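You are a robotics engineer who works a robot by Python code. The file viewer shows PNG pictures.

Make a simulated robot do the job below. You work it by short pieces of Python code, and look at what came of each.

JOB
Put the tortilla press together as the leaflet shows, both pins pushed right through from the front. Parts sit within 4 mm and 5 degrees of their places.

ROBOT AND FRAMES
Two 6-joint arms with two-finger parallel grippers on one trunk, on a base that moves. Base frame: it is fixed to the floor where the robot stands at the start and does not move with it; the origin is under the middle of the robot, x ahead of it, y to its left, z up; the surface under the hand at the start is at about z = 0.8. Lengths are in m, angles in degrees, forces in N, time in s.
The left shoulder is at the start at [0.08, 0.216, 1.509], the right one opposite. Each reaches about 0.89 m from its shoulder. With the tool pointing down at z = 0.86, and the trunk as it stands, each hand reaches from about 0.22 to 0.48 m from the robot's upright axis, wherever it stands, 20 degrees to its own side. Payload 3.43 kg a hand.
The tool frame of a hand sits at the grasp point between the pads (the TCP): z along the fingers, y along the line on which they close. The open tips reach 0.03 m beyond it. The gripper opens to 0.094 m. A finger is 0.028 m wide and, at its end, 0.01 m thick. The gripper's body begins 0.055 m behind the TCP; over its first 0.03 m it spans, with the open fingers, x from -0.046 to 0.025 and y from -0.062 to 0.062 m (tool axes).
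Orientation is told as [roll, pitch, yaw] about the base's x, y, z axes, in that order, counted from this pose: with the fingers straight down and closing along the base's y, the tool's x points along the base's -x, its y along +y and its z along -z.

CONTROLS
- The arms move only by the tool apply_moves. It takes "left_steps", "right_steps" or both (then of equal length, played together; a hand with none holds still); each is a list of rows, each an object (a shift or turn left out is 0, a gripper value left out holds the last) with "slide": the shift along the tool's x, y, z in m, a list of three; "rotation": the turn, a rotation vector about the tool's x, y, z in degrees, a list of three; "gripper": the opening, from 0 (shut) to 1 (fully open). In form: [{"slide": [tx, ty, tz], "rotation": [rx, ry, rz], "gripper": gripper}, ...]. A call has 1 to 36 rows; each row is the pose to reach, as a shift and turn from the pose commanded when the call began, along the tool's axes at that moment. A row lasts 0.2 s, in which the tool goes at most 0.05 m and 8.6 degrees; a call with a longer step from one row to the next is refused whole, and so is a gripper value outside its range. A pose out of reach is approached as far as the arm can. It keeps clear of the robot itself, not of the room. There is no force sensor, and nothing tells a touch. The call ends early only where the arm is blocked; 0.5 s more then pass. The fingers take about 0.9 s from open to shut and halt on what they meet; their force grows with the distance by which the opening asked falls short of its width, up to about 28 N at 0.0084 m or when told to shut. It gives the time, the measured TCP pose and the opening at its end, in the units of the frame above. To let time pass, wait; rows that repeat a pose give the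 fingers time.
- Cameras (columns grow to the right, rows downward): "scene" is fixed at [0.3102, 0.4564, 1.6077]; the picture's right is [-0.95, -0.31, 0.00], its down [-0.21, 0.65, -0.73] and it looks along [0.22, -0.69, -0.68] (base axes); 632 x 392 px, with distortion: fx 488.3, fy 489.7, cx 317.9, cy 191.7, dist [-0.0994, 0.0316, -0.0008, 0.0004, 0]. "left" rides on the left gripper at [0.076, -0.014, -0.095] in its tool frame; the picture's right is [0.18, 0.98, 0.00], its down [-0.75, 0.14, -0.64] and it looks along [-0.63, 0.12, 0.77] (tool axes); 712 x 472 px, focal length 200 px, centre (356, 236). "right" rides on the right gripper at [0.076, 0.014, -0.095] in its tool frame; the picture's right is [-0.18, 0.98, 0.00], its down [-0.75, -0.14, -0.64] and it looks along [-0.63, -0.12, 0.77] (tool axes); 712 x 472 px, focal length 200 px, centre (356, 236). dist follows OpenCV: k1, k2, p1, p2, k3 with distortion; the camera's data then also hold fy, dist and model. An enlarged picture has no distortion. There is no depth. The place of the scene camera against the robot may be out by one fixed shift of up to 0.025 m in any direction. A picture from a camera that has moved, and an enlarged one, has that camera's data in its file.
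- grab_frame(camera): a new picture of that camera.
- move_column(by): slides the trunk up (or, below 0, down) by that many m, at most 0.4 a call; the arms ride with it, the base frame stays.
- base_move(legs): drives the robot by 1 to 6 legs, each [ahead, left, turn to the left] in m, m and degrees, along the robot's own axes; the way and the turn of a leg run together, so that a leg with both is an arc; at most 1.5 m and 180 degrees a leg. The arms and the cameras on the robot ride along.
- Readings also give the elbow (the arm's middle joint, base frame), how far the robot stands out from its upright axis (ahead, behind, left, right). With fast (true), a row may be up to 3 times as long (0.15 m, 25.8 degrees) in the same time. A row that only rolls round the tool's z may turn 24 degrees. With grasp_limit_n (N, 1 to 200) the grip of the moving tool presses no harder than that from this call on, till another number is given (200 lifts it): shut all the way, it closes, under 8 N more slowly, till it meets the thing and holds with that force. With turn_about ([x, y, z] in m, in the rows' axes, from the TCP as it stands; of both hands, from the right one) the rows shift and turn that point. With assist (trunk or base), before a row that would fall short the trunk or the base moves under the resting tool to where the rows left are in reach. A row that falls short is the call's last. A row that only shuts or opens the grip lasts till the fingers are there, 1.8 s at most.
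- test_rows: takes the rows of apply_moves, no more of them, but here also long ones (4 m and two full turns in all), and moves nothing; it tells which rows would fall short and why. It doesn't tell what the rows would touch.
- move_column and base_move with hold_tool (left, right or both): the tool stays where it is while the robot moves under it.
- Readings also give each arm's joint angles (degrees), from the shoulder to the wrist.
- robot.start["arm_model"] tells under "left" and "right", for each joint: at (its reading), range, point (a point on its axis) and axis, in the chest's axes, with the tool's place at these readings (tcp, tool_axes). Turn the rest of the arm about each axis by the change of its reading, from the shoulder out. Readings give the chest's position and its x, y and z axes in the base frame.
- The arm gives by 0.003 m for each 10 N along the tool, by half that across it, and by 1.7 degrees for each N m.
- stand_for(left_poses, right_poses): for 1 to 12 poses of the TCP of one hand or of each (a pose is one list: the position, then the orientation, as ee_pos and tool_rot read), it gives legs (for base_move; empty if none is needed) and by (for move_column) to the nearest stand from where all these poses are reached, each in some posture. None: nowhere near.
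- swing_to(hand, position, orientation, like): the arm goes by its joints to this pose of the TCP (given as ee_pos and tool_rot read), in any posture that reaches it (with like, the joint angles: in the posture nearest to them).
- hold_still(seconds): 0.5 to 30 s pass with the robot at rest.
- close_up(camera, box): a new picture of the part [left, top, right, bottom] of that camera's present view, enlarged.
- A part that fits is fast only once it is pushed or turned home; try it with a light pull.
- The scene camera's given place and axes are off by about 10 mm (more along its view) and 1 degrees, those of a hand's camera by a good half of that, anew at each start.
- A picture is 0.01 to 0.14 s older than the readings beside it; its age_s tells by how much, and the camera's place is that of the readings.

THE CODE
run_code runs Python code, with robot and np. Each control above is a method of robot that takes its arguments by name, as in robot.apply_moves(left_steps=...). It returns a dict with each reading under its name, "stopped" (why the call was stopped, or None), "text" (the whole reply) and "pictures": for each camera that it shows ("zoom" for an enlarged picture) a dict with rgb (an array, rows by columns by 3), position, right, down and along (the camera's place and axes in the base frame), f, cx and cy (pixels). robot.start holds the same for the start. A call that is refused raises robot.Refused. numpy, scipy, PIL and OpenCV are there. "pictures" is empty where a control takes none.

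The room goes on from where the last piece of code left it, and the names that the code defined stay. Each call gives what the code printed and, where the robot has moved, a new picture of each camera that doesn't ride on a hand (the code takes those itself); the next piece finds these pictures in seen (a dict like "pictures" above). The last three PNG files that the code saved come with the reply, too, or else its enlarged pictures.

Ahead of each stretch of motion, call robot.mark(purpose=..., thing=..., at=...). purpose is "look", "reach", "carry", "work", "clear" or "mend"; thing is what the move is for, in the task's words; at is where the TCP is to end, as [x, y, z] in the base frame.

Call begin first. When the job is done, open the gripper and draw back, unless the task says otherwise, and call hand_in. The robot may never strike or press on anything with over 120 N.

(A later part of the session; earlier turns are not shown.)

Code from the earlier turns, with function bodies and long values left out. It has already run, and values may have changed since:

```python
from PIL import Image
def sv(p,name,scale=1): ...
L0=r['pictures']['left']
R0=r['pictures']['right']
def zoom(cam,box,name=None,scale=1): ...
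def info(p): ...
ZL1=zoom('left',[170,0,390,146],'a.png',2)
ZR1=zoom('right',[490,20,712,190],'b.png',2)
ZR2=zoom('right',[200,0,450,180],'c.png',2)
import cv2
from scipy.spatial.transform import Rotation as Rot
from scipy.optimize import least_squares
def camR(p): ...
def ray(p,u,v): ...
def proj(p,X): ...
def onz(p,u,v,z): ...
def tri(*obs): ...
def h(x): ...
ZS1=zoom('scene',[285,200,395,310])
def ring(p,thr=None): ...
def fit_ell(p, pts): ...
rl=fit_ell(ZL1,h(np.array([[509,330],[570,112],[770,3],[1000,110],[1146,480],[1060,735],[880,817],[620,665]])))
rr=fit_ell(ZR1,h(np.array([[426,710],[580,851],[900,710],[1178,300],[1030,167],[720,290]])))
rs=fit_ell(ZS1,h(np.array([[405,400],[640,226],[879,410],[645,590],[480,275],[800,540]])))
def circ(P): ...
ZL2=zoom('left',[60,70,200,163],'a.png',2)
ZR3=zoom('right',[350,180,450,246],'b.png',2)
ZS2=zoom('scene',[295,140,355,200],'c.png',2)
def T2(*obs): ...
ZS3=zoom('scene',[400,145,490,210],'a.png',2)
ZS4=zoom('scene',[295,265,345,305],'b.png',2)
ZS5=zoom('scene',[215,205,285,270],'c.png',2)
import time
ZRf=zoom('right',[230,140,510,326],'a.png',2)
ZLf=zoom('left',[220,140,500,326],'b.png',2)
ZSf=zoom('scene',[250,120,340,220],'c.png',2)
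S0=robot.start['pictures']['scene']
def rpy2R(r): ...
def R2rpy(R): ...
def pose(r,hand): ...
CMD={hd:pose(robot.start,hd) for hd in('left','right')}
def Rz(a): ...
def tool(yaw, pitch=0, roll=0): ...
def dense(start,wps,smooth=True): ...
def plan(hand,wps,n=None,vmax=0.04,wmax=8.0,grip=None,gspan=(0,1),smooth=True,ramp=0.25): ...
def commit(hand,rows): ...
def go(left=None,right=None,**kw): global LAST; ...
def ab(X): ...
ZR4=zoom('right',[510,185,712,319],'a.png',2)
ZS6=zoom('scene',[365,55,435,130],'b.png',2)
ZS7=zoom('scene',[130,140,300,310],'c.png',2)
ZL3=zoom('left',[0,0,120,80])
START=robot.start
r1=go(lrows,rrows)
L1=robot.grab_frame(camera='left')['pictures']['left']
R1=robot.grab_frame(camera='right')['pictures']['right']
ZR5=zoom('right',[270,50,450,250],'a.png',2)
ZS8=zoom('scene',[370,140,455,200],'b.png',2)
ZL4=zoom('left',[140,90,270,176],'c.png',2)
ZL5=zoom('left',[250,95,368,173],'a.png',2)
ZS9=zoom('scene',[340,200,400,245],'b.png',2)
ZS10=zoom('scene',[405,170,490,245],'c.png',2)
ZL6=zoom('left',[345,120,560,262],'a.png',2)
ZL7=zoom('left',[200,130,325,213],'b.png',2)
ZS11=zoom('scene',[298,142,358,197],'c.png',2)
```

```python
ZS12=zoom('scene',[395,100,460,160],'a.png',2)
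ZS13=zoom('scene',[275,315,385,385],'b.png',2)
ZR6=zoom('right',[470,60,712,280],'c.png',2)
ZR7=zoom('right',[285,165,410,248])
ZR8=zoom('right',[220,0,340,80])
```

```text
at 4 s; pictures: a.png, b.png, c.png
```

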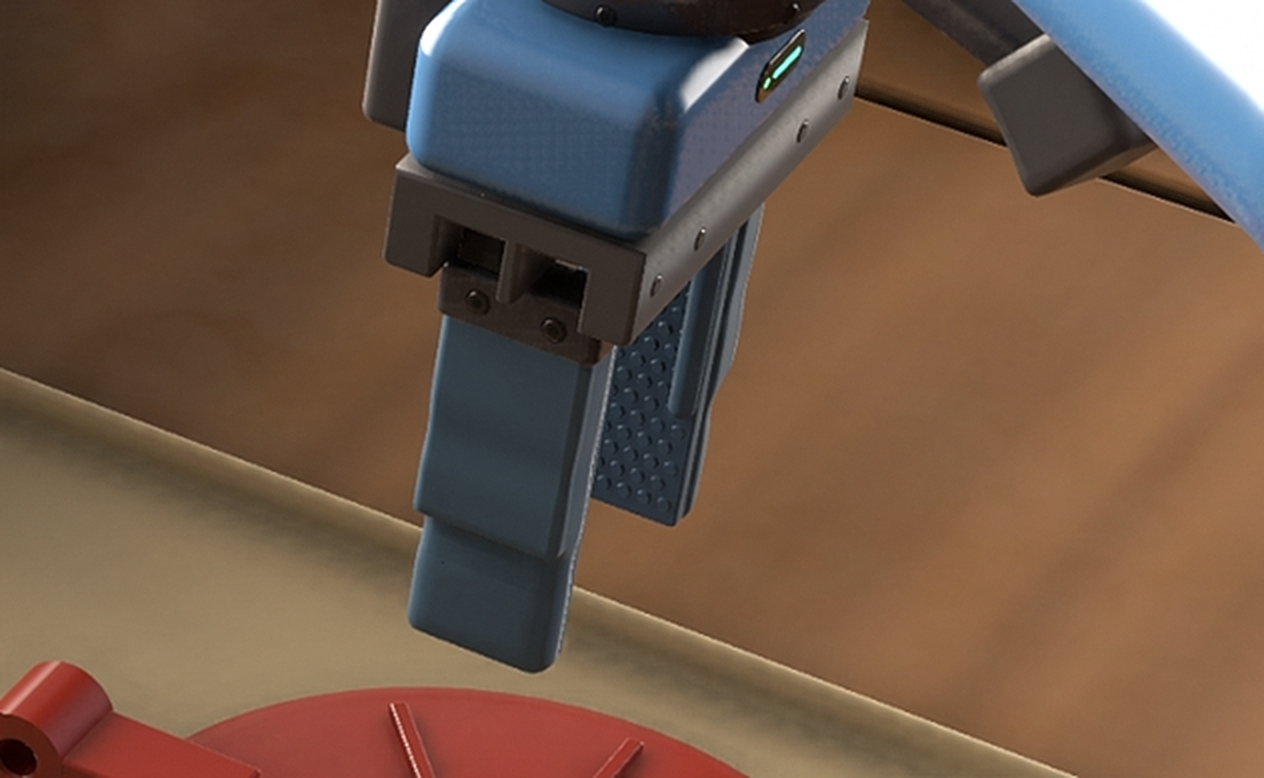

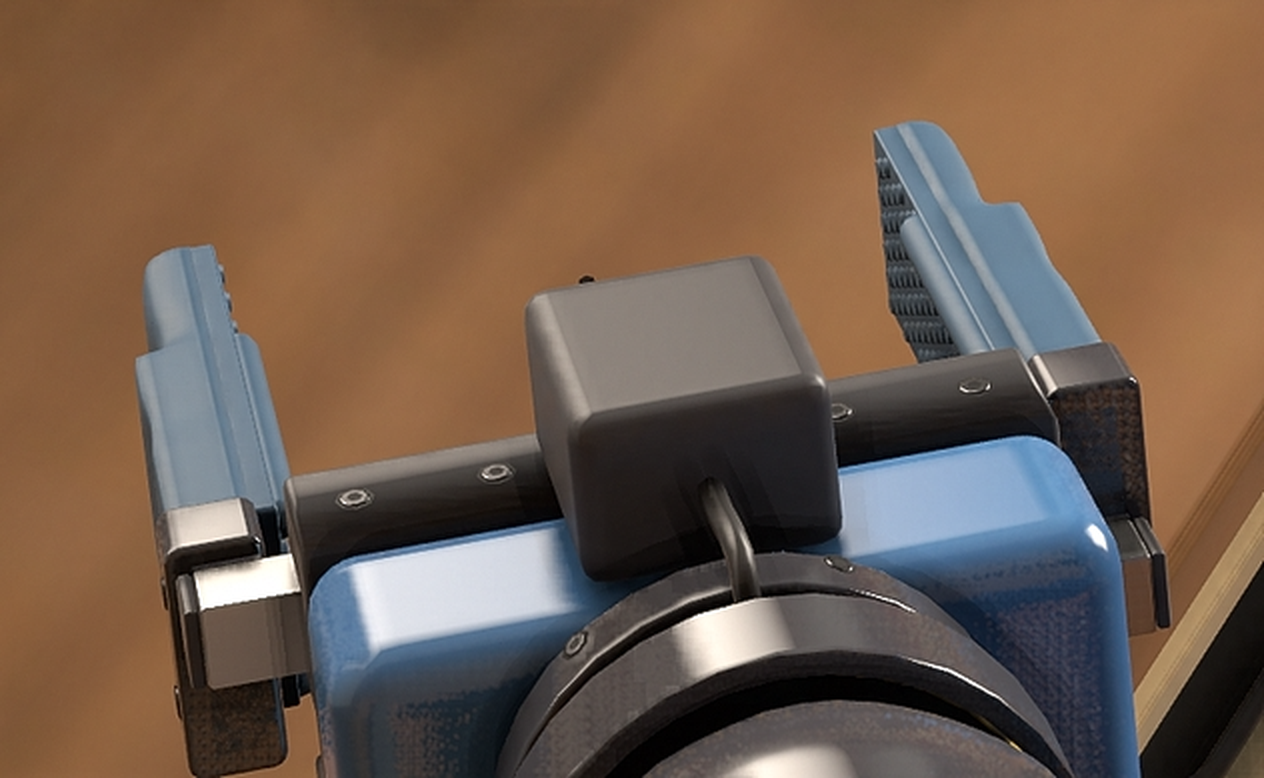

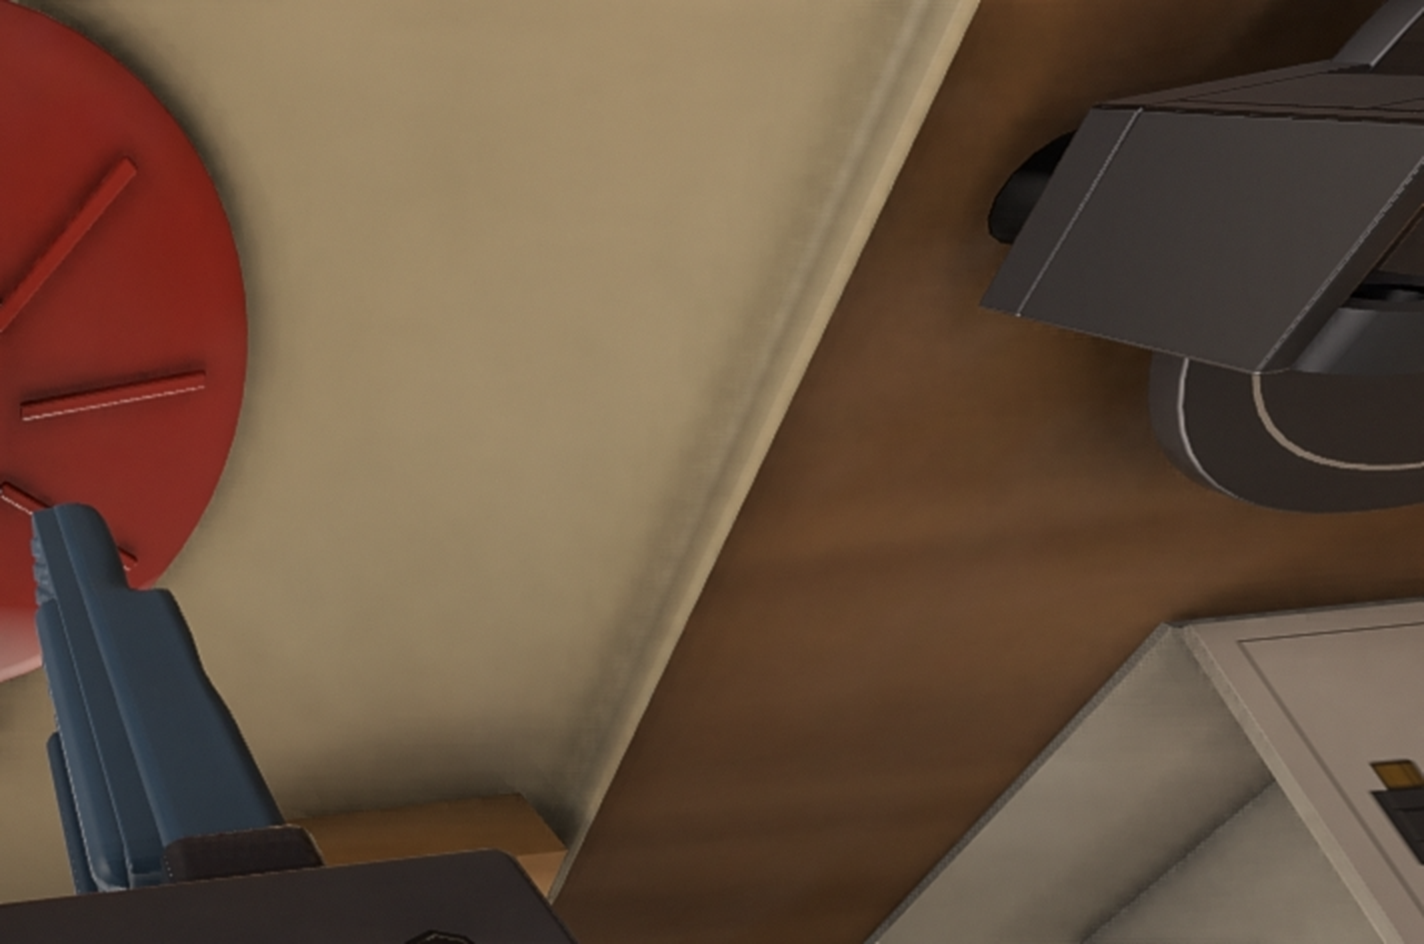

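```python
def mount(hand):
    s=1 if hand=='left' else -1; y=np.radians(10.6)*s; t=np.radians(40)
    right=np.array([np.sin(y),np.cos(y),0]); f=np.array([-np.cos(y),np.sin(y),0])
    along=f*np.sin(t)+np.array([0,0,np.cos(t)]); down=np.cross(along,right)
    return np.array([0.076,-0.014*s,-0.095]),np.c_[right,down,along]
PAR={};PRI={};OBS=[];ST={};PIC={}
def par(n,v,s=None):
    PAR[n]=np.atleast_1d(np.array(v,float)).copy()
    PRI[n]=(PAR[n].copy(),np.ones_like(PAR[n])*(0.05 if s is None else np.array(s,float)))
D=np.pi/180
def rv(v): return cv2.Rodrigues(np.ascontiguousarray(v,dtype=float))[0]
def station(name,hand,r,pic):
    p,R=pose(r,hand); mp,mR=mount(hand); Rc=camR(pic)@mR.T; pc=pic['position']-Rc@mp
    Rm=Rot.from_matrix([R,Rc]).mean().as_matrix()
    ST[name]=dict(hand=hand,p=(p+pc)/2,R=Rm,open=r[hand+'_opening'],pr=p,pc=pc,Rr=R,Rc=Rc,cmd=CMD[hand])
    par('st_'+name,np.zeros(6),[.0006]*3+[.1*D]*3)
def tpose(P,name):
    s=ST[name]; e=P['st_'+name]; return s['p']+e[:3],rv(e[3:])@s['R']
def campose(P,name):
    if name=='S':
        e=P['scene']; return S0['position']+e[:3],rv(e[3:])@camR(S0)
    hand=ST[name]['hand']; p,R=tpose(P,name); mp,mR=mount(hand); e=P['m_'+hand]
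    return p+R@(mp+e[:3]),R@rv(e[3:])@mR
def cal(pic,name=None,P=None):
    name=name or PIC[id(pic)]; p,R=campose(P or PAR,name); q=dict(pic); q.update(position=p,right=R[:,0],down=R[:,1],along=R[:,2]); return q
def reg(name,*pics):
    for p in pics: PIC[id(p)]=name; KEEP.append(p)
KEEP=[]
par('scene',np.zeros(6),[.015]*3+[1*D]*3); par('m_left',np.zeros(6),[.004]*3+[.6*D]*3); par('m_right',np.zeros(6),[.004]*3+[.6*D]*3)
station('L0','left',START,L0); station('R0','right',START,R0); station('L1','left',r1,L1); station('R1','right',r1,R1)
reg('S',ZS1,ZS2,ZS3,ZS4,ZS5,ZS6,ZS7,ZS8,ZS9,ZS10,ZS11,ZS12,ZS13,ZSf)
reg('L0',L0,ZL1,ZL2,ZL3,ZLf); reg('R0',R0,ZR1,ZR2,ZR3,ZR4,ZRf); reg('L1',L1,ZL4,ZL5,ZL6,ZL7); reg('R1',R1,ZR5,ZR6,ZR7,ZR8)
# frames: name -> function(P) -> (p,R)
FR={'W':lambda P:(np.zeros(3),np.eye(3))}
def flat(n): FR[n]=lambda P:(P[n][:3],rv([0,0,P[n][3]]))
def frame(P,n): return tpose(P,n) if n in ST else FR[n](P)
def ob(pic,fr,expr,u,v,s=2.0): OBS.append(dict(k='pt',pic=pic,fr=fr,e=compile(expr,'e','eval'),x=expr,uv=np.array([h(u),h(v)]),s=s/2))
def obs(pic,fr,d,s=2.0):
    for e,(u,v) in d.items(): ob(pic,fr,e,u,v,s)
def obcirc(pic,fr,expr,pts,s=2.0,axis=2): OBS.append(dict(k='ci',pic=pic,fr=fr,e=compile(expr,'e','eval'),x=expr,uv=np.array(pts),s=s/2,axis=axis))
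def env(P): 
    E={k:(v[0] if len(v)==1 else v) for k,v in P.items()}; E['cs']=lambda r,a,z:(r*np.cos(a*D),r*np.sin(a*D),z); E['np']=np; return E
def resid(P,OB,detail=False):
    E=env(P); cams={}; frs={}; out=[]
    for o in OB:
        pic=o['pic']; n=PIC[id(pic)]
        if n not in cams: cams[n]=campose(P,n)
        if o['fr'] not in frs: frs[o['fr']]=frame(P,o['fr'])
        cp,cR=cams[n]; fp,fR=frs[o['fr']]; val=np.array(eval(o['e'],E),float)
        def pr(X):
            c=(fp+X@fR.T-cp)@cR; return np.stack([pic['cx']+pic['f']*c[...,0]/c[...,2],pic['cy']+pic['f']*c[...,1]/c[...,2]],-1)
        if o['k']=='pt': r=(pr(val)-o['uv'])
        elif o['k']=='ci':
            ax=o['axis']; i,j=[k for k in range(3) if k!=ax]
            d=np.c_[(o['uv']-[pic['cx'],pic['cy']])/pic['f'],np.ones(len(o['uv']))]@cR.T@fR; oo=(cp-fp)@fR
            X=oo+d*((val[ax]-oo[ax])/d[:,ax])[:,None]-val[:3]; X/=np.linalg.norm(X,axis=1)[:,None]
            T=np.zeros_like(X); T[:,i]=-X[:,j]; T[:,j]=X[:,i]
            q=pr(val[:3]+X*val[3]); t=pr(val[:3]+X*val[3]+T*1e-5)-q; t/=np.linalg.norm(t,axis=1)[:,None]
            e=q-o['uv']; r=e[:,0]*t[:,1]-e[:,1]*t[:,0]
        elif o['k']=='ln':   # points on the picture of a line val[0:3]-val[3:6]; with val[6]: silhouette of a cylinder of that radius
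            a_,b_=val[:3],val[3:6]
            if len(val)>6:
                oo=(cp-fp)@fR; ax=(b_-a_)/np.linalg.norm(b_-a_); w=oo-a_; w=w-ax*(w@ax); dist=np.linalg.norm(w); w/=dist; n_=np.cross(ax,w)
                rad=abs(val[6]); c_=rad/dist; best=None
                for sg in(1,-1):
                    off=rad*(w*c_+sg*n_*np.sqrt(1-c_*c_)); q=pr(a_+off); t=pr(b_+off)-q; t/=np.linalg.norm(t); e=q-o['uv']; rr_=e[:,0]*t[1]-e[:,1]*t[0]
                    if 'sg' in o:
                        if sg==o['sg']: best=rr_
                    elif best is None or abs(rr_).mean()<abs(best).mean(): best=rr_
                r=best
            else:
                q=pr(a_); t=pr(b_)-q; t/=np.linalg.norm(t); e=q-o['uv']; r=e[:,0]*t[1]-e[:,1]*t[0]
        out.append(r if detail else r/o['s'])
    return out if detail else np.concatenate(out)
def solve(free=None,OB=None,show=3.5):
    OB=OBS if OB is None else OB; free=list(PAR) if free is None else free
    sl={};k=0
    for n in free: sl[n]=slice(k,k+len(PAR[n])); k+=len(PAR[n])
    mu=np.concatenate([PRI[n][0] for n in free]); sg=np.concatenate([PRI[n][1] for n in free])
    def un(x):
        P=dict(PAR); P.update({n:x[sl[n]]*1e-3 for n in free}); return P
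    def f(x):
        r=resid(un(x),OB); r=np.sign(r)*np.sqrt(2*4*(np.sqrt(1+r*r/4)-1))
        return np.r_[r,(x*1e-3-mu)/sg]
    s=least_squares(f,np.concatenate([PAR[n] for n in free])*1e3,method='lm',max_nfev=25*(k+1),xtol=1e-7,ftol=1e-6,diff_step=None)
    PAR.update({n:s.x[sl[n]]*1e-3 for n in free})
    sd=np.sqrt(np.diag(np.linalg.inv(s.jac.T@s.jac))); SD.update({n:sd[sl[n]] for n in free})
    R_=resid(PAR,OB,True); print('rms px(2x)',2*np.sqrt(np.mean(np.concatenate(R_)**2)))
    for o,r in zip(OB,R_):
        if np.abs(r).max()/o['s']>show: print('  big',PIC[id(o['pic'])],o['fr'],o['x'],(2*r).round(1)[:6])
SD={}
def rep(*ns):
    for n in ns: print(n,(PAR[n]*1e3).round(1),'+-',SD.get(n,np.zeros(1)).round(1))
# leaflet
LF={1:[(ZS5,1086,397),(ZS7,968,447),(ZLf,335,77),(ZR4,139,132),(ZL6,58,226),(ZR6,1238,642)],2:[(ZS7,752,638),(ZLf,678,267),(ZR4,638,223),(ZL6,475,208)],3:[(ZLf,948,414),(ZR4,1097,308),(ZL6,1130,182)],4:[(ZS7,325,622),(ZLf,902,679),(ZR4,1333,794),(ZL6,1006,690)],5:[(ZS7,850,219),(ZR4,262,645),(ZL6,108,570)],6:[(ZS7,616,403),(ZS5,152,284),(ZLf,591,541),(ZR4,821,720),(ZL6,472,617)],7:[(ZS7,698,335),(ZS5,371,105),(ZLf,462,492),(ZR4,645,700),(ZL6,338,600)]}
for k,l in LF.items():
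    par(f'lf{k}',T2(*l)[0])
    for p,u,v in l: ob(p,'W',f'lf{k}',u,v,1.5)
# block
par('blk',[.549,-.458,.832,-18*D]); flat('blk')
for n,v in dict(ka=.02,kb=.05,kh=-.028,kp=.025).items(): par(n,v)
par('pinA',[.557,-.434,.869]); par('pinB',[.541,-.482,.869])
obs(ZL2,'blk',{'-ka,-kb,0':(274,159),'-ka,-kb,kh':(458,149),'-ka,kb,0':(1076,533),'-ka,kb,kh':(1188,502),'ka,kb,0':(1086,760),'ka,kb,kh':(1193,716),'0,kp,0':(899,568),'0,-kp,0':(512,393)})
obs(ZR3,'blk',{'-ka,-kb,0':(317,380),'-ka,-kb,kh':(307,268),'ka,-kb,0':(258,641),'0,kp,0':(868,587),'0,-kp,0':(482,538)})
obs(ZS11,'blk',{'-ka,kb,0':(559,552),'-ka,kb,kh':(559,671),'ka,kb,0':(372,468),'ka,kb,kh':(374,587),'-ka,-kb,0':(872,262),'-ka,-kb,kh':(867,383),'0,kp,0':(547,437),'0,-kp,0':(707,292)})
obs(ZL7,'blk',{'-ka,-kb,0':(1054,425),'-ka,-kb,kh':(1062,326),'-ka,kb,0':(1277,426),'ka,kb,0':(1386,462)}); obs(ZR6,'blk',{'-ka,kb,kh':(522,794)})
obs(ZS11,'W',dict(pinA=(548,266),pinB=(709,123))); obs(ZL2,'W',dict(pinA=(700,624),pinB=(262,435)),3); obs(ZR3,'W',dict(pinA=(932,775),pinB=(512,725)),3)
# base
par('base',[.441,-.191,.824,-18*D]); flat('base')
for n,v in dict(w=.022,w2=.02,bl=.118,bp=-.118,zb=-.008,zw=.016,zp=.042,hb=.102,hz=.014,pb=-.102,pz=.04,g1=.011,g2=.01,rring=.07).items(): par(n,v)
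obs(ZS4,'base',{'-w,bl,zb':(583,716),'w,bl,zb':(249,518),'-w,hb,hz':(680,480),'g1,hb,hz':(415,327),'-w,bl,0':(583,664)})
obs(ZL5,'base',{'-w,bl,zb':(1127,280),'w,bl,zb':(1333,430),'-w,hb,hz':(999,481),'-w,bl,0':(1114,359),'w,bl,zw':(1303,626),'-w2,pb,pz':(163,762),'g2,pb,pz':(307,806)})
obs(ZL7,'base',{'-w2,pb,pz':(724,317),'g2,pb,pz':(858,359),'-w2,bp,zb':(701,60),'-w2,bp,0':(698,105)})
obs(ZS9,'base',{'-w2,pb,pz':(714,346),'g2,pb,pz':(529,258),'-w2,bp,zp':(781,248),'w2,bp,zp':(536,132),'-w2,bp,zb':(748,528)})
obs(ZR6,'base',{'-w2,bp,zb':(1093,106),'w2,bp,zb':(980,305),'-w2,bp,0':(1141,110),'w2,bp,0':(1018,316),'w2,bp,zp':(1257,375)},3)
obs(ZR1,'base',{'-w2,bp,zb':(340,387),'w2,bp,zb':(247,563),'-w2,bp,zp':(502,405),'w2,bp,zp':(380,611),'-w,bl,zw':(1362,558),'w,bl,zw':(1155,748)},3)
obs(ZL1,'base',{'w2,bp,zp':(142,183),'-w,bl,zw':(1322,677),'w,bl,zw':(1235,848)},3)
for p,pts in((ZL1,rl),(ZR1,rr),(ZS1,rs)): obcirc(p,'base','0,0,0,rring',pts[::8],1.0)
obcirc(ZL5,'base','0,0,0,rring',h(np.array([[134,372],[330,303],[600,343],[880,436],[1092,605],[900,677],[720,664],[200,470]])),1.5)
obcirc(ZR6,'base','0,0,0,rring',h(np.array([[1258,392],[1380,468]])),1.5)
# lid
par('lid0',[.331,-.532,.812,-18*D]); flat('lid0')
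for n,v in dict(ri=.026,ro=.068,zr=.002,xl=.031,yw=.008,zt=.022,ex=.102,ew=.01,ez=.006,jx=.09,jz=.01).items(): par(n,v)
def ribs(pic,fr,d,s=2.5):
    for k,(u,v) in d.items(): ob(pic,fr,f'cs(r{k[0]},{k[1:]},zr)',u,v,s)
ribs(ZR5,'lid0',{'o180':(635,122),'o135':(951,230),'i135':(793,418),'o90':(1032,465),'i90':(831,501),'i45':(810,586),'i-45':(626,615),'o-90':(400,578),'i-90':(581,547),'o-135':(394,345),'i-135':(590,457)})
ribs(ZR2,'lid0',{'o135':(982,186),'i135':(816,327),'o90':(1012,462),'i90':(836,433),'o45':(914,662),'i45':(802,520),'o-45':(498,597),'i-45':(624,489),'o-90':(404,357),'i-90':(595,391),'o-135':(456,81),'i-135':(621,292)})
ribs(ZS8,'lid0',{'o180':(1009,540),'o135':(763,645),'i135':(710,499),'o90':(506,601),'i90':(608,482),'o45':(335,465),'i45':(543,433),'o-45':(594,187),'o-90':(833,225),'o-135':(1007,348)})
obs(ZR5,'lid0',{'-xl,-yw,zt':(641,411),'-xl,yw,zt':(722,400),'xl,-yw,zt':(696,683),'xl,yw,zt':(757,674),'jx,-ew,jz':(721,859),'jx,ew,jz':(797,849)},3)
obs(ZR2,'lid0',{'-xl,-yw,zt':(675,229),'-xl,yw,zt':(749,238),'xl,-yw,zt':(673,565),'xl,yw,zt':(735,573),'jx,-ew,jz':(662,803),'jx,ew,jz':(740,812)},3)
obs(ZS8,'lid0',{'xl,yw,zt':(534,308),'xl,-yw,zt':(571,267),'-xl,-yw,zt':(841,374),'-xl,yw,zt':(803,415),'-xl,yw,0':(795,488),'xl,yw,0':(526,380),'ex,ew,ez':(209,240),'jx,ew,jz':(254,243),'jx,-ew,jz':(305,193)},3)
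obs(ZL4,'lid0',{'-xl,yw,zt':(834,646),'-xl,yw,0':(841,570),'xl,yw,zt':(1087,716)},3)
# hands
for n,v in dict(sx=.025,y1=.025,y2=.045,sz=-.063).items(): par(n,v)
par('fx',.014,.0005); par('fz',.03,.0007); par('fy',0,.0007)
def tips(pic,st,d,s=3):
    o=ST[st]['open']/2
    for k,(u,v) in d.items(): ob(pic,st,f'{k[0]}fx,{k[1]}({o}+fy),fz',u,v,s)
for st in('R0','R1'):
    pass
obs(ZRf,'R0',{'sx,-y1,sz':(174,843),'sx,y1,sz':(937,769),'sx,y2,sz':(1296,733)},3); obs(R1,'R1',{'sx,-y2,sz':(418,622)})
obs(ZLf,'L0',{'sx,-y2,sz':(82,793),'sx,-y1,sz':(419,824),'sx,y1,sz':(1138,892)},3); obs(L1,'L1',{'sx,y2,sz':(990,638)})
obs(ZS12,'R1',{'sx,y2,sz':(657,286),'sx,y1,sz':(700,239),'sx,-y1,sz':(803,130),'sx,-y2,sz':(844,87)})
obs(ZL7,'R1',{'sx,y2,sz':(207,894),'sx,y1,sz':(181,887),'sx,-y1,sz':(121,868),'sx,-y2,sz':(97,862)})
obs(ZS13,'L1',{'-sx,y2,sz':(354,497),'-sx,y1,sz':(496,472),'-sx,-y1,sz':(839,410),'-sx,-y2,sz':(974,385)})
obs(ZSf,'L0',{'sx,y2,sz':(689,317),'sx,y1,sz':(719,261)})
tips(ZRf,'R0',{'+-':(276,288),'--':(349,441),'++':(987,169),'-+':(980,357)}); tips(ZLf,'L0',{'+-':(356,204),'++':(1049,321),'-+':(978,468)})
tips(ZR5,'R1',{'+-':(505,668),'++':(843,611)}); tips(ZS12,'R1',{'+-':(675,526)}); tips(ZSf,'L0',{'+-':(779,409)}); tips(ZS13,'L1',{'--':(874,131),'-+':(215,245)}); tips(ZL7,'R1',{'+-':(186,517)})
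t0=time.time(); solve(show=2.5); print(time.time()-t0)
rep(*[n for n in PAR if not n.startswith('lf')])
for n,s in ST.items(): p,R=tpose(PAR,n); print(n,'read-est',((s['pr']-p)*1e3).round(1),'cam-est',((s['pc']-p)*1e3).round(1),'cmd-est',((s['cmd'][0]-p)*1e3).round(1))
```

```text
rms px(2x) 4.931891125843557
  big L1 base -w,bl,0 [-0.9  6.1]
  big L1 base -w2,bp,0 [-0.1  8.2]
  big L1 base 0,0,0,rring [-1.9  1.1 -0.8 -0.6  0.1 -0.8]
  big R1 lid0 cs(ro,135,zr) [-22.7 -24.4]
  big R1 lid0 cs(ri,135,zr) [-10.   -4.3]
  big R1 lid0 cs(ri,45,zr) [-7.1  8.8]
  big R1 lid0 cs(ri,-45,zr) [11.   7.8]
  big R1 lid0 cs(ro,-135,zr) [ 14.9 -28.8]
  big R1 lid0 cs(ri,-135,zr) [ 7.1 -7.7]
  big R0 lid0 cs(ro,135,zr) [-15.9 -33.3]
  big R0 lid0 cs(ri,135,zr) [ -8.1 -10. ]
  big R0 lid0 cs(ro,45,zr) [-19.3  16.9]
  big R0 lid0 cs(ri,45,zr) [-9.5  6.3]
  big R0 lid0 cs(ro,-45,zr) [18.  23.1]
  big R0 lid0 cs(ri,-45,zr) [ 8.  10.7]
  big R0 lid0 cs(ro,-135,zr) [ 20.9 -25.5]
  big R0 lid0 cs(ri,-135,zr) [ 9.4 -7.5]
  big S lid0 cs(ro,135,zr) [31.  -2.5]
  big S lid0 cs(ri,135,zr) [10.9 -1.4]
  big S lid0 cs(ro,45,zr) [ -7. -19.]
  big S lid0 cs(ri,45,zr) [ -4.4 -10.7]
  big S lid0 cs(ro,-45,zr) [-28.2   3.3]
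  big S lid0 cs(ro,-135,zr) [10.3 20.5]
8.246343851089478
scene [-19.5   6.7   1.4 -18.7  -5.7 -13.6] +- [1.  1.1 1.5 0.8 1.  1. ]
m_left [ 0.8 -2.3 -0.6 -7.7  5.2 -1. ] +- [0.2 0.1 0.7 1.1 1.3 1.3]
m_right [-4.3  0.6 -0.8  3.6  8.5 -5.6] +- [0.3 0.2 0.7 1.2 1.5 1.4]
st_L0 [-0.4 -0.7  0.1 -0.2  1.   1.4] +- [0.4 0.4 0.4 1.2 1.3 1.2]
st_R0 [ 0.1  0.4  0.4  0.6 -0.2 -0.1] +- [0.4 0.4 0.4 1.2 1.3 1.2]
st_L1 [ 0.4  0.4 -0.3  0.4 -0.6  0.1] +- [0.5 0.5 0.4 1.2 1.2 1.1]
st_R1 [ 0.  -0.1 -0.3  0.9  0.5 -0.4] +- [0.4 0.4 0.4 1.3 1.3 1.2]
blk [ 546.8 -455.7  832.3 -321.8] +- [0.5 0.5 0.6 2.1]
ka [19.6] +- [0.1]
kb [49.5] +- [0.1]
kh [-27.6] +- [0.2]
kp [25.] +- [0.1]
pinA [ 554.7 -432.2  870.1] +- [0.5 0.5 0.7]
pinB [ 539.1 -479.7  869.8] +- [0.5 0.5 0.7]
base [ 439.5 -190.9  824.1 -322.3] +- [0.4 0.4 0.6 1.2]
w [21.2] +- [0.1]
w2 [18.1] +- [0.1]
bl [116.5] +- [0.2]
bp [-116.4] +- [0.2]
zb [-9.6] +- [0.1]
zw [15.3] +- [0.2]
zp [41.2] +- [0.2]
hb [99.8] +- [0.3]
hz [11.5] +- [0.3]
pb [-99.9] +- [0.3]
pz [37.5] +- [0.2]
g1 [11.7] +- [0.3]
g2 [8.6] +- [0.3]
rring [70.3] +- [0.1]
lid0 [ 332.1 -530.3  812.1 -317.4] +- [0.5 0.5 0.8 2.2]
ri [28.] +- [0.2]
ro [71.] +- [0.2]
zr [1.4] +- [0.5]
xl [29.4] +- [0.2]
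yw [7.5] +- [0.2]
zt [18.4] +- [0.5]
ex [100.] +- [0.7]
ew [10.7] +- [0.4]
ez [4.9] +- [1.]
jx [89.6] +- [0.4]
jz [8.1] +- [0.7]
sx [24.2] +- [0.2]
y1 [21.6] +- [0.1]
y2 [39.4] +- [0.1]
sz [-63.8] +- [0.7]
fx [13.8] +- [0.2]
fz [29.6] +- [0.6]
fy [0.8] +- [0.2]
L0 read-est [ 0.   1.3 -0.8] cam-est [0.8 0.1 0.5] cmd-est [-109.   196.1 -155.3]
R0 read-est [-0.1  0.4 -0.6] cam-est [ 0.  -1.2 -0.2] cmd-est [ -72.4  -27.1 -102.6]
L1 read-est [-0.6 -0.3  0.3] cam-est [-0.2 -0.6  0.3] cmd-est [ 0.1  1.5 -1.3]
R1 read-est [-0.2 -0.5 -0.3] cam-est [0.1 0.7 0.9] cmd-est [ 0.8  1.  -0.3]
at 4 s; pictures: none, as the robot has not moved
```

```python
par('da',0.0,0.2); par('zq',-0.001)
for o in OBS:
    x=o['x']
    for a_,b_ in((',135,',',135-da/D_,'),(',-135,',',-135+da/D_,'),(',45,',',45+da/D_,'),(',-45,',',-45-da/D_,')):
        x=x.replace(a_,b_)
    if o['fr']=='base' and o['k']=='pt' and x.endswith(',0'): x=x[:-2]+',zq'
    o['x']=x; o['e']=compile(x,'e','eval')
_env=env
def env(P): E=_env(P); E['D_']=D; return E
def ribs(pic,fr,d,s=2.5):
    for k,(u,v) in d.items():
        an={'135':'135-da/D_','-135':'-135+da/D_','45':'45+da/D_','-45':'-45-da/D_'}.get(k[1:],k[1:])
        ob(pic,fr,f'cs(r{k[0]},{an},zr)',u,v,s)
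solve(show=2.0)
rep(*[n for n in PAR if not n.startswith('lf')])
print(PAR['base'][3]/D,PAR['lid0'][3]/D,PAR['blk'][3]/D,PAR['da']/D)
# rectified leaflet top view
from itertools import product
p1,p2,p6=PAR['lf1'],PAR['lf2'],PAR['lf6']; ex_=(p1-p2)/np.linalg.norm(p1-p2); ey_=p2-p6; ey_-=ex_*(ey_@ex_); ey_/=np.linalg.norm(ey_)
W_=np.linalg.norm(p1-p2); n=1200; g=np.mgrid[0:800,0:n].astype(float)*W_/n
X=p6+g[1][...,None]*ex_+(g[0][...,None]+0.022)*ey_
uv=proj(cal(ZS5),X.reshape(-1,3)).reshape(800,n,2).astype(np.float32)
Image.fromarray(cv2.remap(ZS5['rgb'],uv[...,0],uv[...,1],cv2.INTER_CUBIC)).save('a.png')
```

```text
rms px(2x) 1.1923404566368196
  big L0 W lf6 [-3.1  0.4]
  big L1 base 0,0,0,rring [-1.6  2.2  0.3  0.3 -0.  -1.3]
scene [-19.5   7.    1.3 -19.   -5.8 -13.8] +- [1.  1.1 1.5 0.8 1.  1. ]
m_left [ 0.9 -2.3 -0.6 -7.5  5.  -1. ] +- [0.2 0.1 0.7 1.1 1.3 1.3]
m_right [-4.3  0.6 -0.8  4.   8.3 -5.7] +- [0.3 0.2 0.7 1.2 1.5 1.4]
st_L0 [-0.4 -0.7  0.1 -0.4  1.   1.3] +- [0.4 0.4 0.4 1.2 1.3 1.2]
st_R0 [ 0.1  0.3  0.5  0.9  0.4 -0.3] +- [0.4 0.4 0.4 1.1 1.3 1.2]
st_L1 [ 0.4  0.4 -0.4  0.2 -0.5  0.2] +- [0.5 0.5 0.4 1.2 1.2 1.1]
st_R1 [-0.  -0.1 -0.2  0.3  0.1 -0.3] +- [0.4 0.4 0.4 1.3 1.3 1.2]
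blk [ 546.8 -455.7  832.4 -321.6] +- [0.5 0.4 0.6 2.1]
ka [19.6] +- [0.1]
kb [49.5] +- [0.1]
kh [-27.6] +- [0.2]
kp [25.] +- [0.1]
pinA [ 554.6 -432.2  870.2] +- [0.5 0.5 0.7]
pinB [ 539.1 -479.7  870. ] +- [0.5 0.5 0.7]
base [ 439.5 -190.9  824.2 -322.8] +- [0.4 0.4 0.6 1.2]
w [21.1] +- [0.1]
w2 [18.1] +- [0.1]
bl [116.3] +- [0.2]
bp [-116.4] +- [0.2]
zb [-9.8] +- [0.2]
zw [15.2] +- [0.2]
zp [41.2] +- [0.2]
hb [99.6] +- [0.3]
hz [11.2] +- [0.3]
pb [-100.] +- [0.3]
pz [37.5] +- [0.2]
g1 [11.7] +- [0.3]
g2 [8.6] +- [0.3]
rring [70.3] +- [0.1]
lid0 [ 331.9 -530.4  812.2 -316.6] +- [0.5 0.5 0.8 1.8]
ri [28.4] +- [0.2]
ro [71.3] +- [0.2]
zr [1.5] +- [0.5]
xl [29.4] +- [0.2]
yw [7.5] +- [0.2]
zt [18.5] +- [0.5]
ex [100.1] +- [0.7]
ew [10.7] +- [0.4]
ez [4.9] +- [1.]
jx [89.7] +- [0.4]
jz [8.2] +- [0.7]
sx [24.2] +- [0.2]
y1 [21.6] +- [0.1]
y2 [39.4] +- [0.1]
sz [-63.9] +- [0.7]
fx [13.8] +- [0.2]
fz [29.6] +- [0.6]
fy [0.8] +- [0.2]
da [88.1] +- [2.2]
zq [-1.1] +- [0.2]
-18.49789306487764 -18.138453784522575 -18.42834777317231 [5.0456]
at 4 s; pictures: a.png
```

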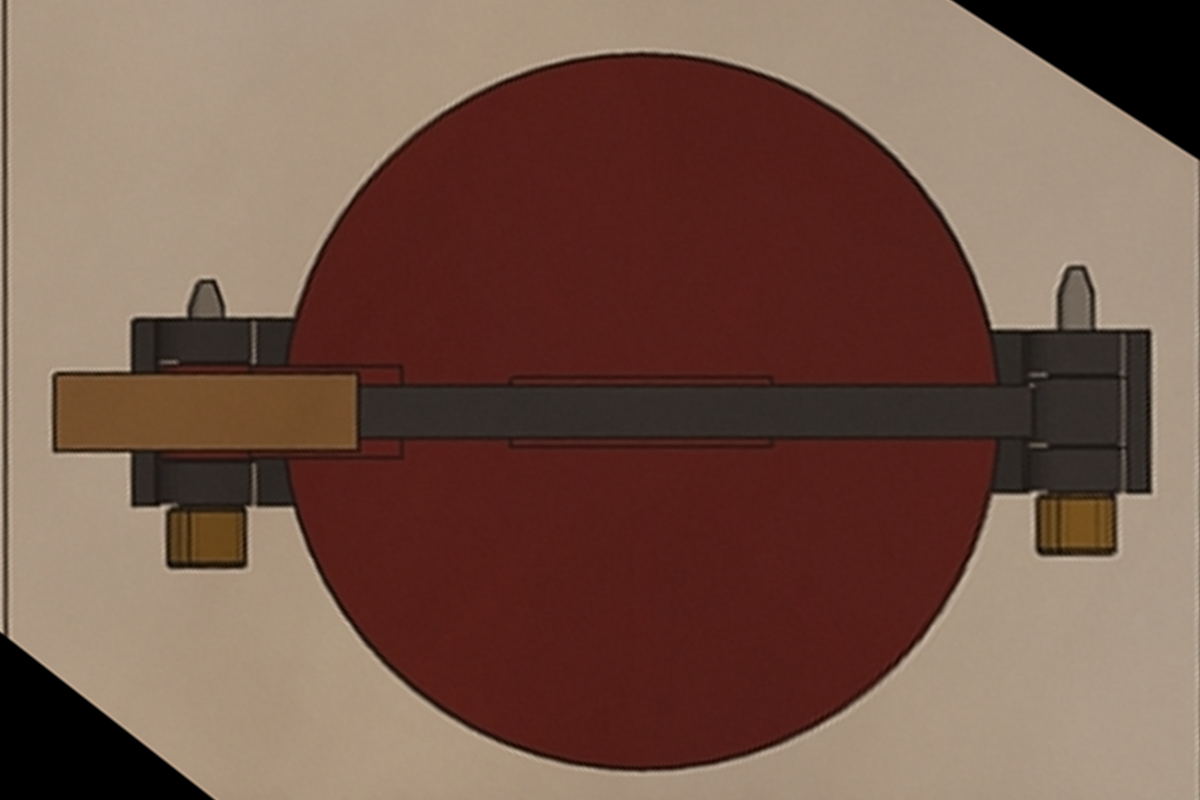

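```python
def sync(hand,st): CMD[hand]=tpose(PAR,st)
sync('right','R1'); sync('left','L1')
lp,lR=frame(PAR,'lid0'); yl=PAR['lid0'][3]/D
tgt=lp+lR@np.array([0.006,0,0.0325]); print(tgt)
robot.mark(purpose='reach',thing='lid of the tortilla press',at=tgt.round(4).tolist())
rows=plan('right',[(tgt+[0,0,0.03],tool(yl)),(tgt,tool(yl))],n=8,grip=0.33,gspan=(0,0.7))
rows.append(dict(rows[-1],gripper=0.0))
r2=go(right=rows)
R2=robot.grab_frame(camera='right')['pictures']['right']; sv(R2,'a.png',2)
ZR9=zoom('right',[210,60,500,290],'b.png',2)
ZS14=zoom('scene',[370,135,455,200],'c.png',2)
```

```text
[ 0.3376 -0.5323  0.8447]
t 6.4 stopped None
right [ 0.3374 -0.533   0.8459] [-0.2, 0.1, -18.3] open 0.0163 err mm [-0.2 -0.7  1.2] deg [-0.16  0.16 -0.16] [50.8, 11.4, 0.0, 65.0, -0.1, -76.4, -32.5]
at 6 s; pictures: scene, a.png, b.png, c.png
```

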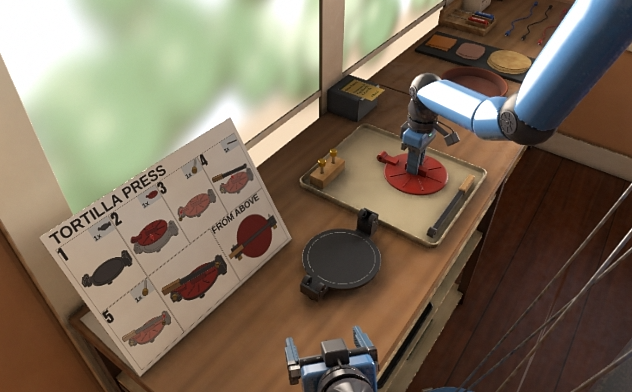

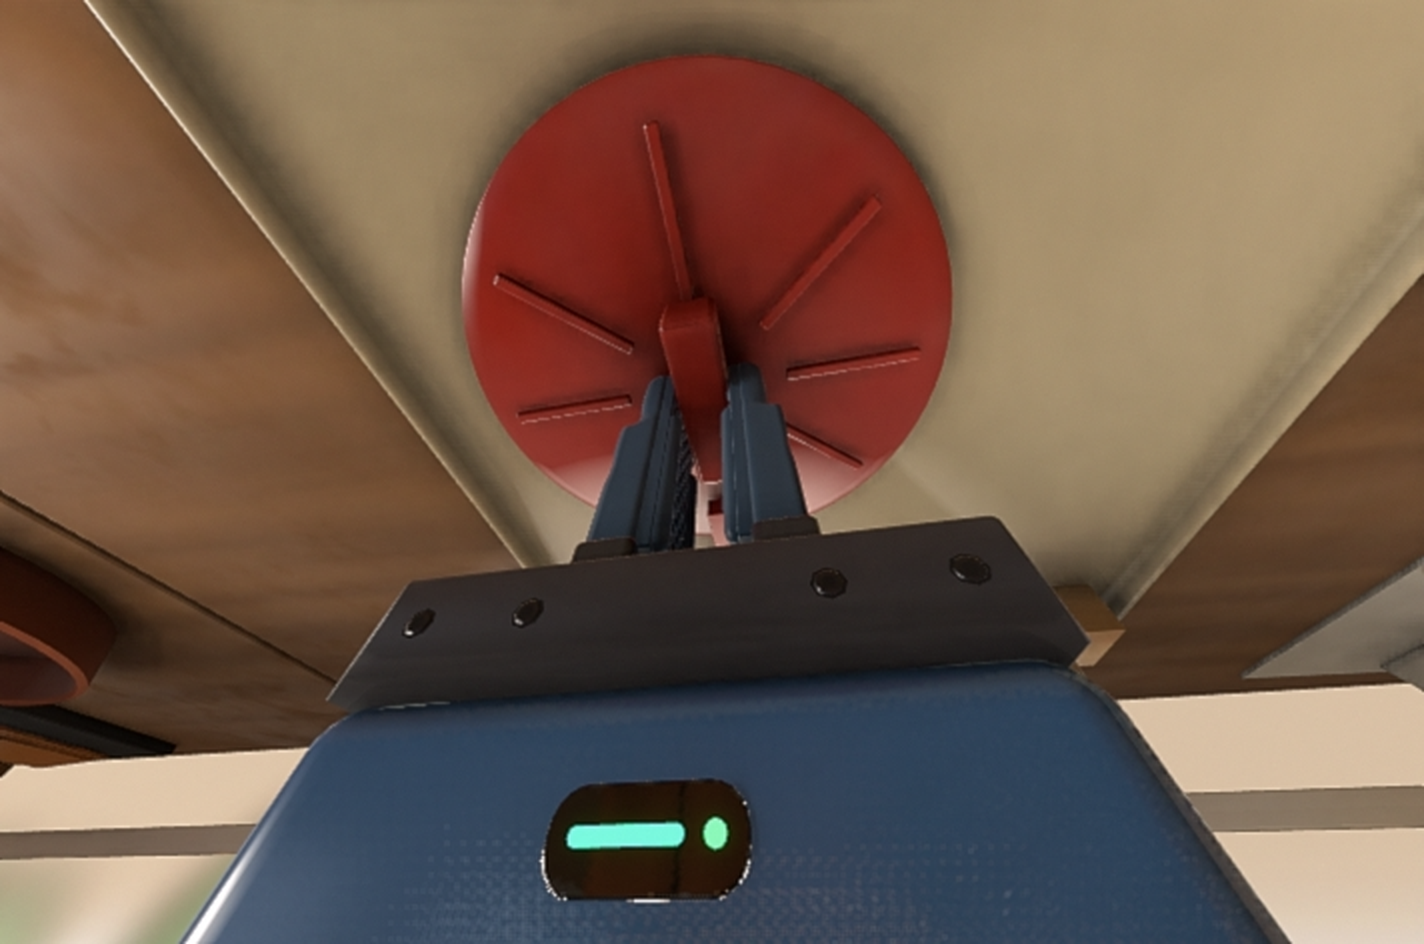

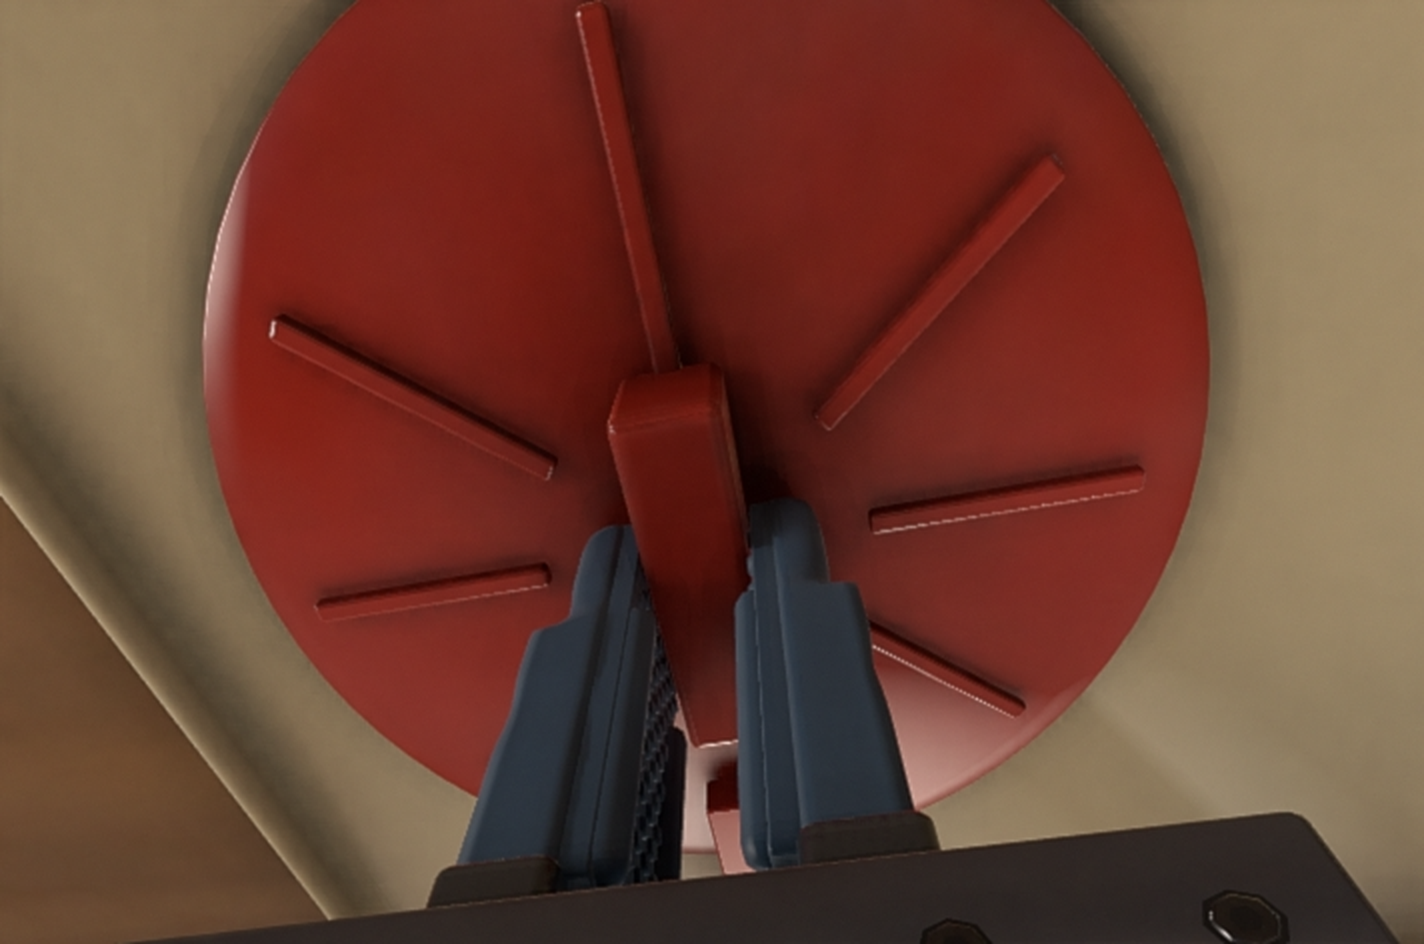

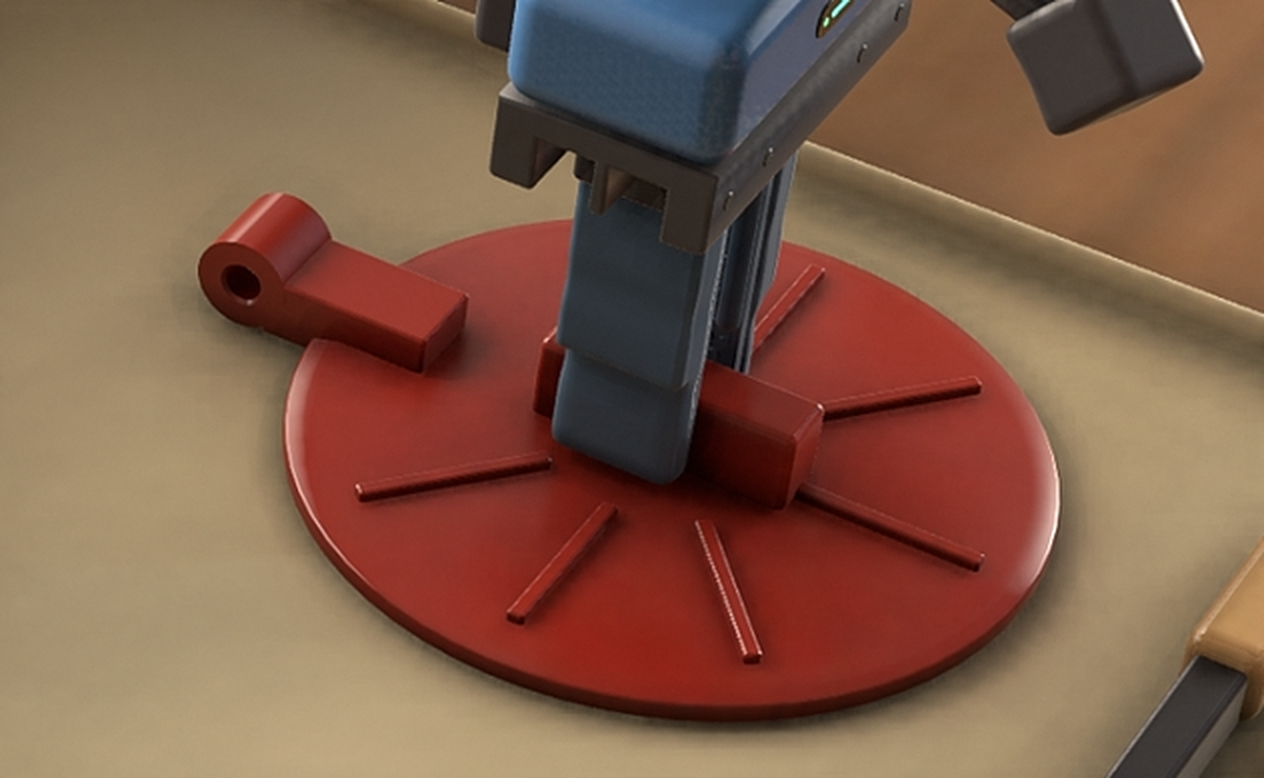

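```python
station('R2','right',r2,R2); reg('R2',R2,ZR9); reg('S',ZS14)
par('lid1',PAR['lid0'],[.002,.002,.0002,1*D]); flat('lid1')
ribs(ZR9,'lid1',{'o180':(590,7),'o135':(1057,168),'i135':(822,423),'o90':(1143,479),'i90':(872,522),'o45':(1020,710),'o-90':(318,612),'i-90':(549,576),'o-135':(273,327),'i-135':(552,470)})
ribs(ZS14,'lid1',{'o180':(981,560),'o135':(753,656),'i135':(705,523),'o90':(516,613),'i90':(608,506),'o45':(358,489),'i45':(549,459),'o-90':(817,268),'o-135':(978,382)})
obs(ZS14,'lid1',{'ex,ew,ez':(240,284),'jx,ew,jz':(283,287),'jx,-ew,jz':(330,239)},3)
obs(ZS14,'R2',{'sx,y2,sz':(730,201),'sx,y1,sz':(769,157),'sx,-y1,sz':(863,53),'sx,-y2,sz':(902,13)})
obs(R2,'blk',{'-ka,kb,0':(1126,629),'ka,kb,0':(1092,667)})
solve(show=2.0); rep('lid0','lid1','base','m_right','st_R2','ex','ez','ew')
def rel(a,b): return a[1].T@(b[0]-a[0]),a[1].T@b[1]
def comp(a,b): return a[0]+a[1]@b[0],a[1]@b[1]
def inv(a): return -a[1].T@a[0],a[1].T
G=rel(tpose(PAR,'R2'),frame(PAR,'lid1')); print(G)
p,R=tpose(PAR,'R2'); print('cmd-est',(CMD['right'][0]-p)*1e3)
sync('right','R2')
lidgoal=comp(frame(PAR,'base'),(np.array([0,0,0.0072]),Rz(90)))
T=comp(lidgoal,inv(G)); print(T[0],R2rpy(T[1]))
robot.mark(purpose='carry',thing='lid of the tortilla press',at=T[0].round(4).tolist())
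p0,Rr=CMD['right']
wps=[(p0+[0,0,0.035],Rr),(p0*0.8+T[0]*0.2+[0,0,0.085],Rz(15)@Rr),(p0*0.15+T[0]*0.85+[0,0,0.078],Rz(-10)@T[1]),(T[0]+[0,0,0.06],T[1]),(T[0]+[0,0,0.029],T[1])]
rows=plan('right',wps,vmax=0.03,wmax=7); print(len(rows)); print(robot.test_rows(right_steps=rows)['text'])
```

```text
rms px(2x) 1.2119347106388838
  big L0 W lf6 [-3.1  0.5]
  big L1 base 0,0,0,rring [-1.6  2.1  0.3  0.3  0.  -1.2]
lid0 [ 331.9 -530.6  812.3 -316.6] +- [0.4 0.4 0.4 1.8]
lid1 [ 331.8 -530.7  812.2 -316.5] +- [0.4 0.5 0.2 2.3]
base [ 439.5 -191.1  824.2 -322.8] +- [0.4 0.4 0.4 1.2]
m_right [-4.3  0.5 -0.9  4.   7.9 -6.3] +- [0.2 0.1 0.6 1.1 1.4 1.3]
st_R2 [ 0.1  0.5 -0.1  0.  -1.5  0.8] +- [0.4 0.4 0.4 1.6 1.4 1.5]
ex [100.3] +- [0.6]
ez [4.5] +- [0.8]
ew [10.6] +- [0.3]
(array([0.0063, 0.0001, 0.0329]), array([[-1.    ,  0.0016,  0.0014],
       [ 0.0016,  1.    , -0.0018],
       [-0.0014, -0.0018, -1.    ]]))
cmd-est [-0.1586  0.5093 -0.4128]
[ 0.4415 -0.1851  0.8643] [-0.1045  0.0803 71.4144]
23
every row is in reach
at 6 s; pictures: scene
```

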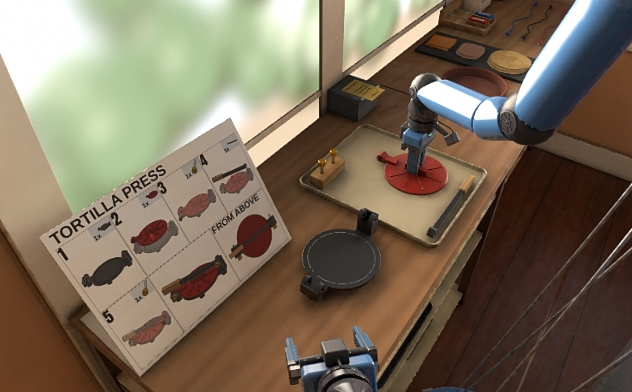

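```python
def poses(hand,rows):
    p0,R0_=CMD[hand]; return [(p0+R0_@np.array(r['slide']),R0_@Rot.from_rotvec(r['rotation'],degrees=True).as_matrix()) for r in rows]
ok=True
for Tq in poses('right',rows):
    q=rel(frame(PAR,'base'),comp(Tq,G))[0]; d=np.hypot(max(abs(q[0])-.018,0),max(q[1]+.089,-.117-q[1],0))-0.0825; zc=q[2]-0.0072-0.0485
    if d<0.02: print(q.round(3),'side',round(d,3),'over',round(zc,3))
    if d<0.004 and zc<0.01: ok=False
if ok:
    r3=go(right=rows)
    R3=robot.grab_frame(camera='right')['pictures']['right']
    ZR10=zoom('right',[190,20,520,290],'a.png',2)
    ZS15=zoom('scene',[290,195,390,305],'b.png',2)
    ZL8=zoom('left',[250,105,368,183],'c.png',2)
```

```text
[ 0.002 -0.199  0.081] side -0.001 over 0.025
[ 0.002 -0.177  0.081] side -0.022 over 0.025
[ 0.001 -0.155  0.082] side -0.044 over 0.026
[ 0.001 -0.133  0.082] side -0.067 over 0.026
[ 0.001 -0.108  0.082] side -0.082 over 0.026
[ 0.001 -0.082  0.082] side -0.075 over 0.027
[ 0.001 -0.053  0.082] side -0.047 over 0.027
[ 0.    -0.026  0.079] side -0.02 over 0.023
[-0.    -0.005  0.072] side 0.002 over 0.017
[0.    0.    0.059] side 0.007 over 0.003
[0.    0.    0.046] side 0.007 over -0.01
[ 0.    -0.     0.039] side 0.006 over -0.017
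[-0.     0.     0.036] side 0.007 over -0.019
t 12.1 stopped None
right [ 0.4423 -0.1848  0.8941] [0.1, 0.0, 71.3] open 0.0162 err mm [0.8 0.3 0.8] deg [ 0.14  0.17 -0.11] [-4.9, 1.5, 0.0, 86.5, 0.0, -88.1, -66.3]
at 12 s; pictures: scene, a.png, b.png, c.png
```

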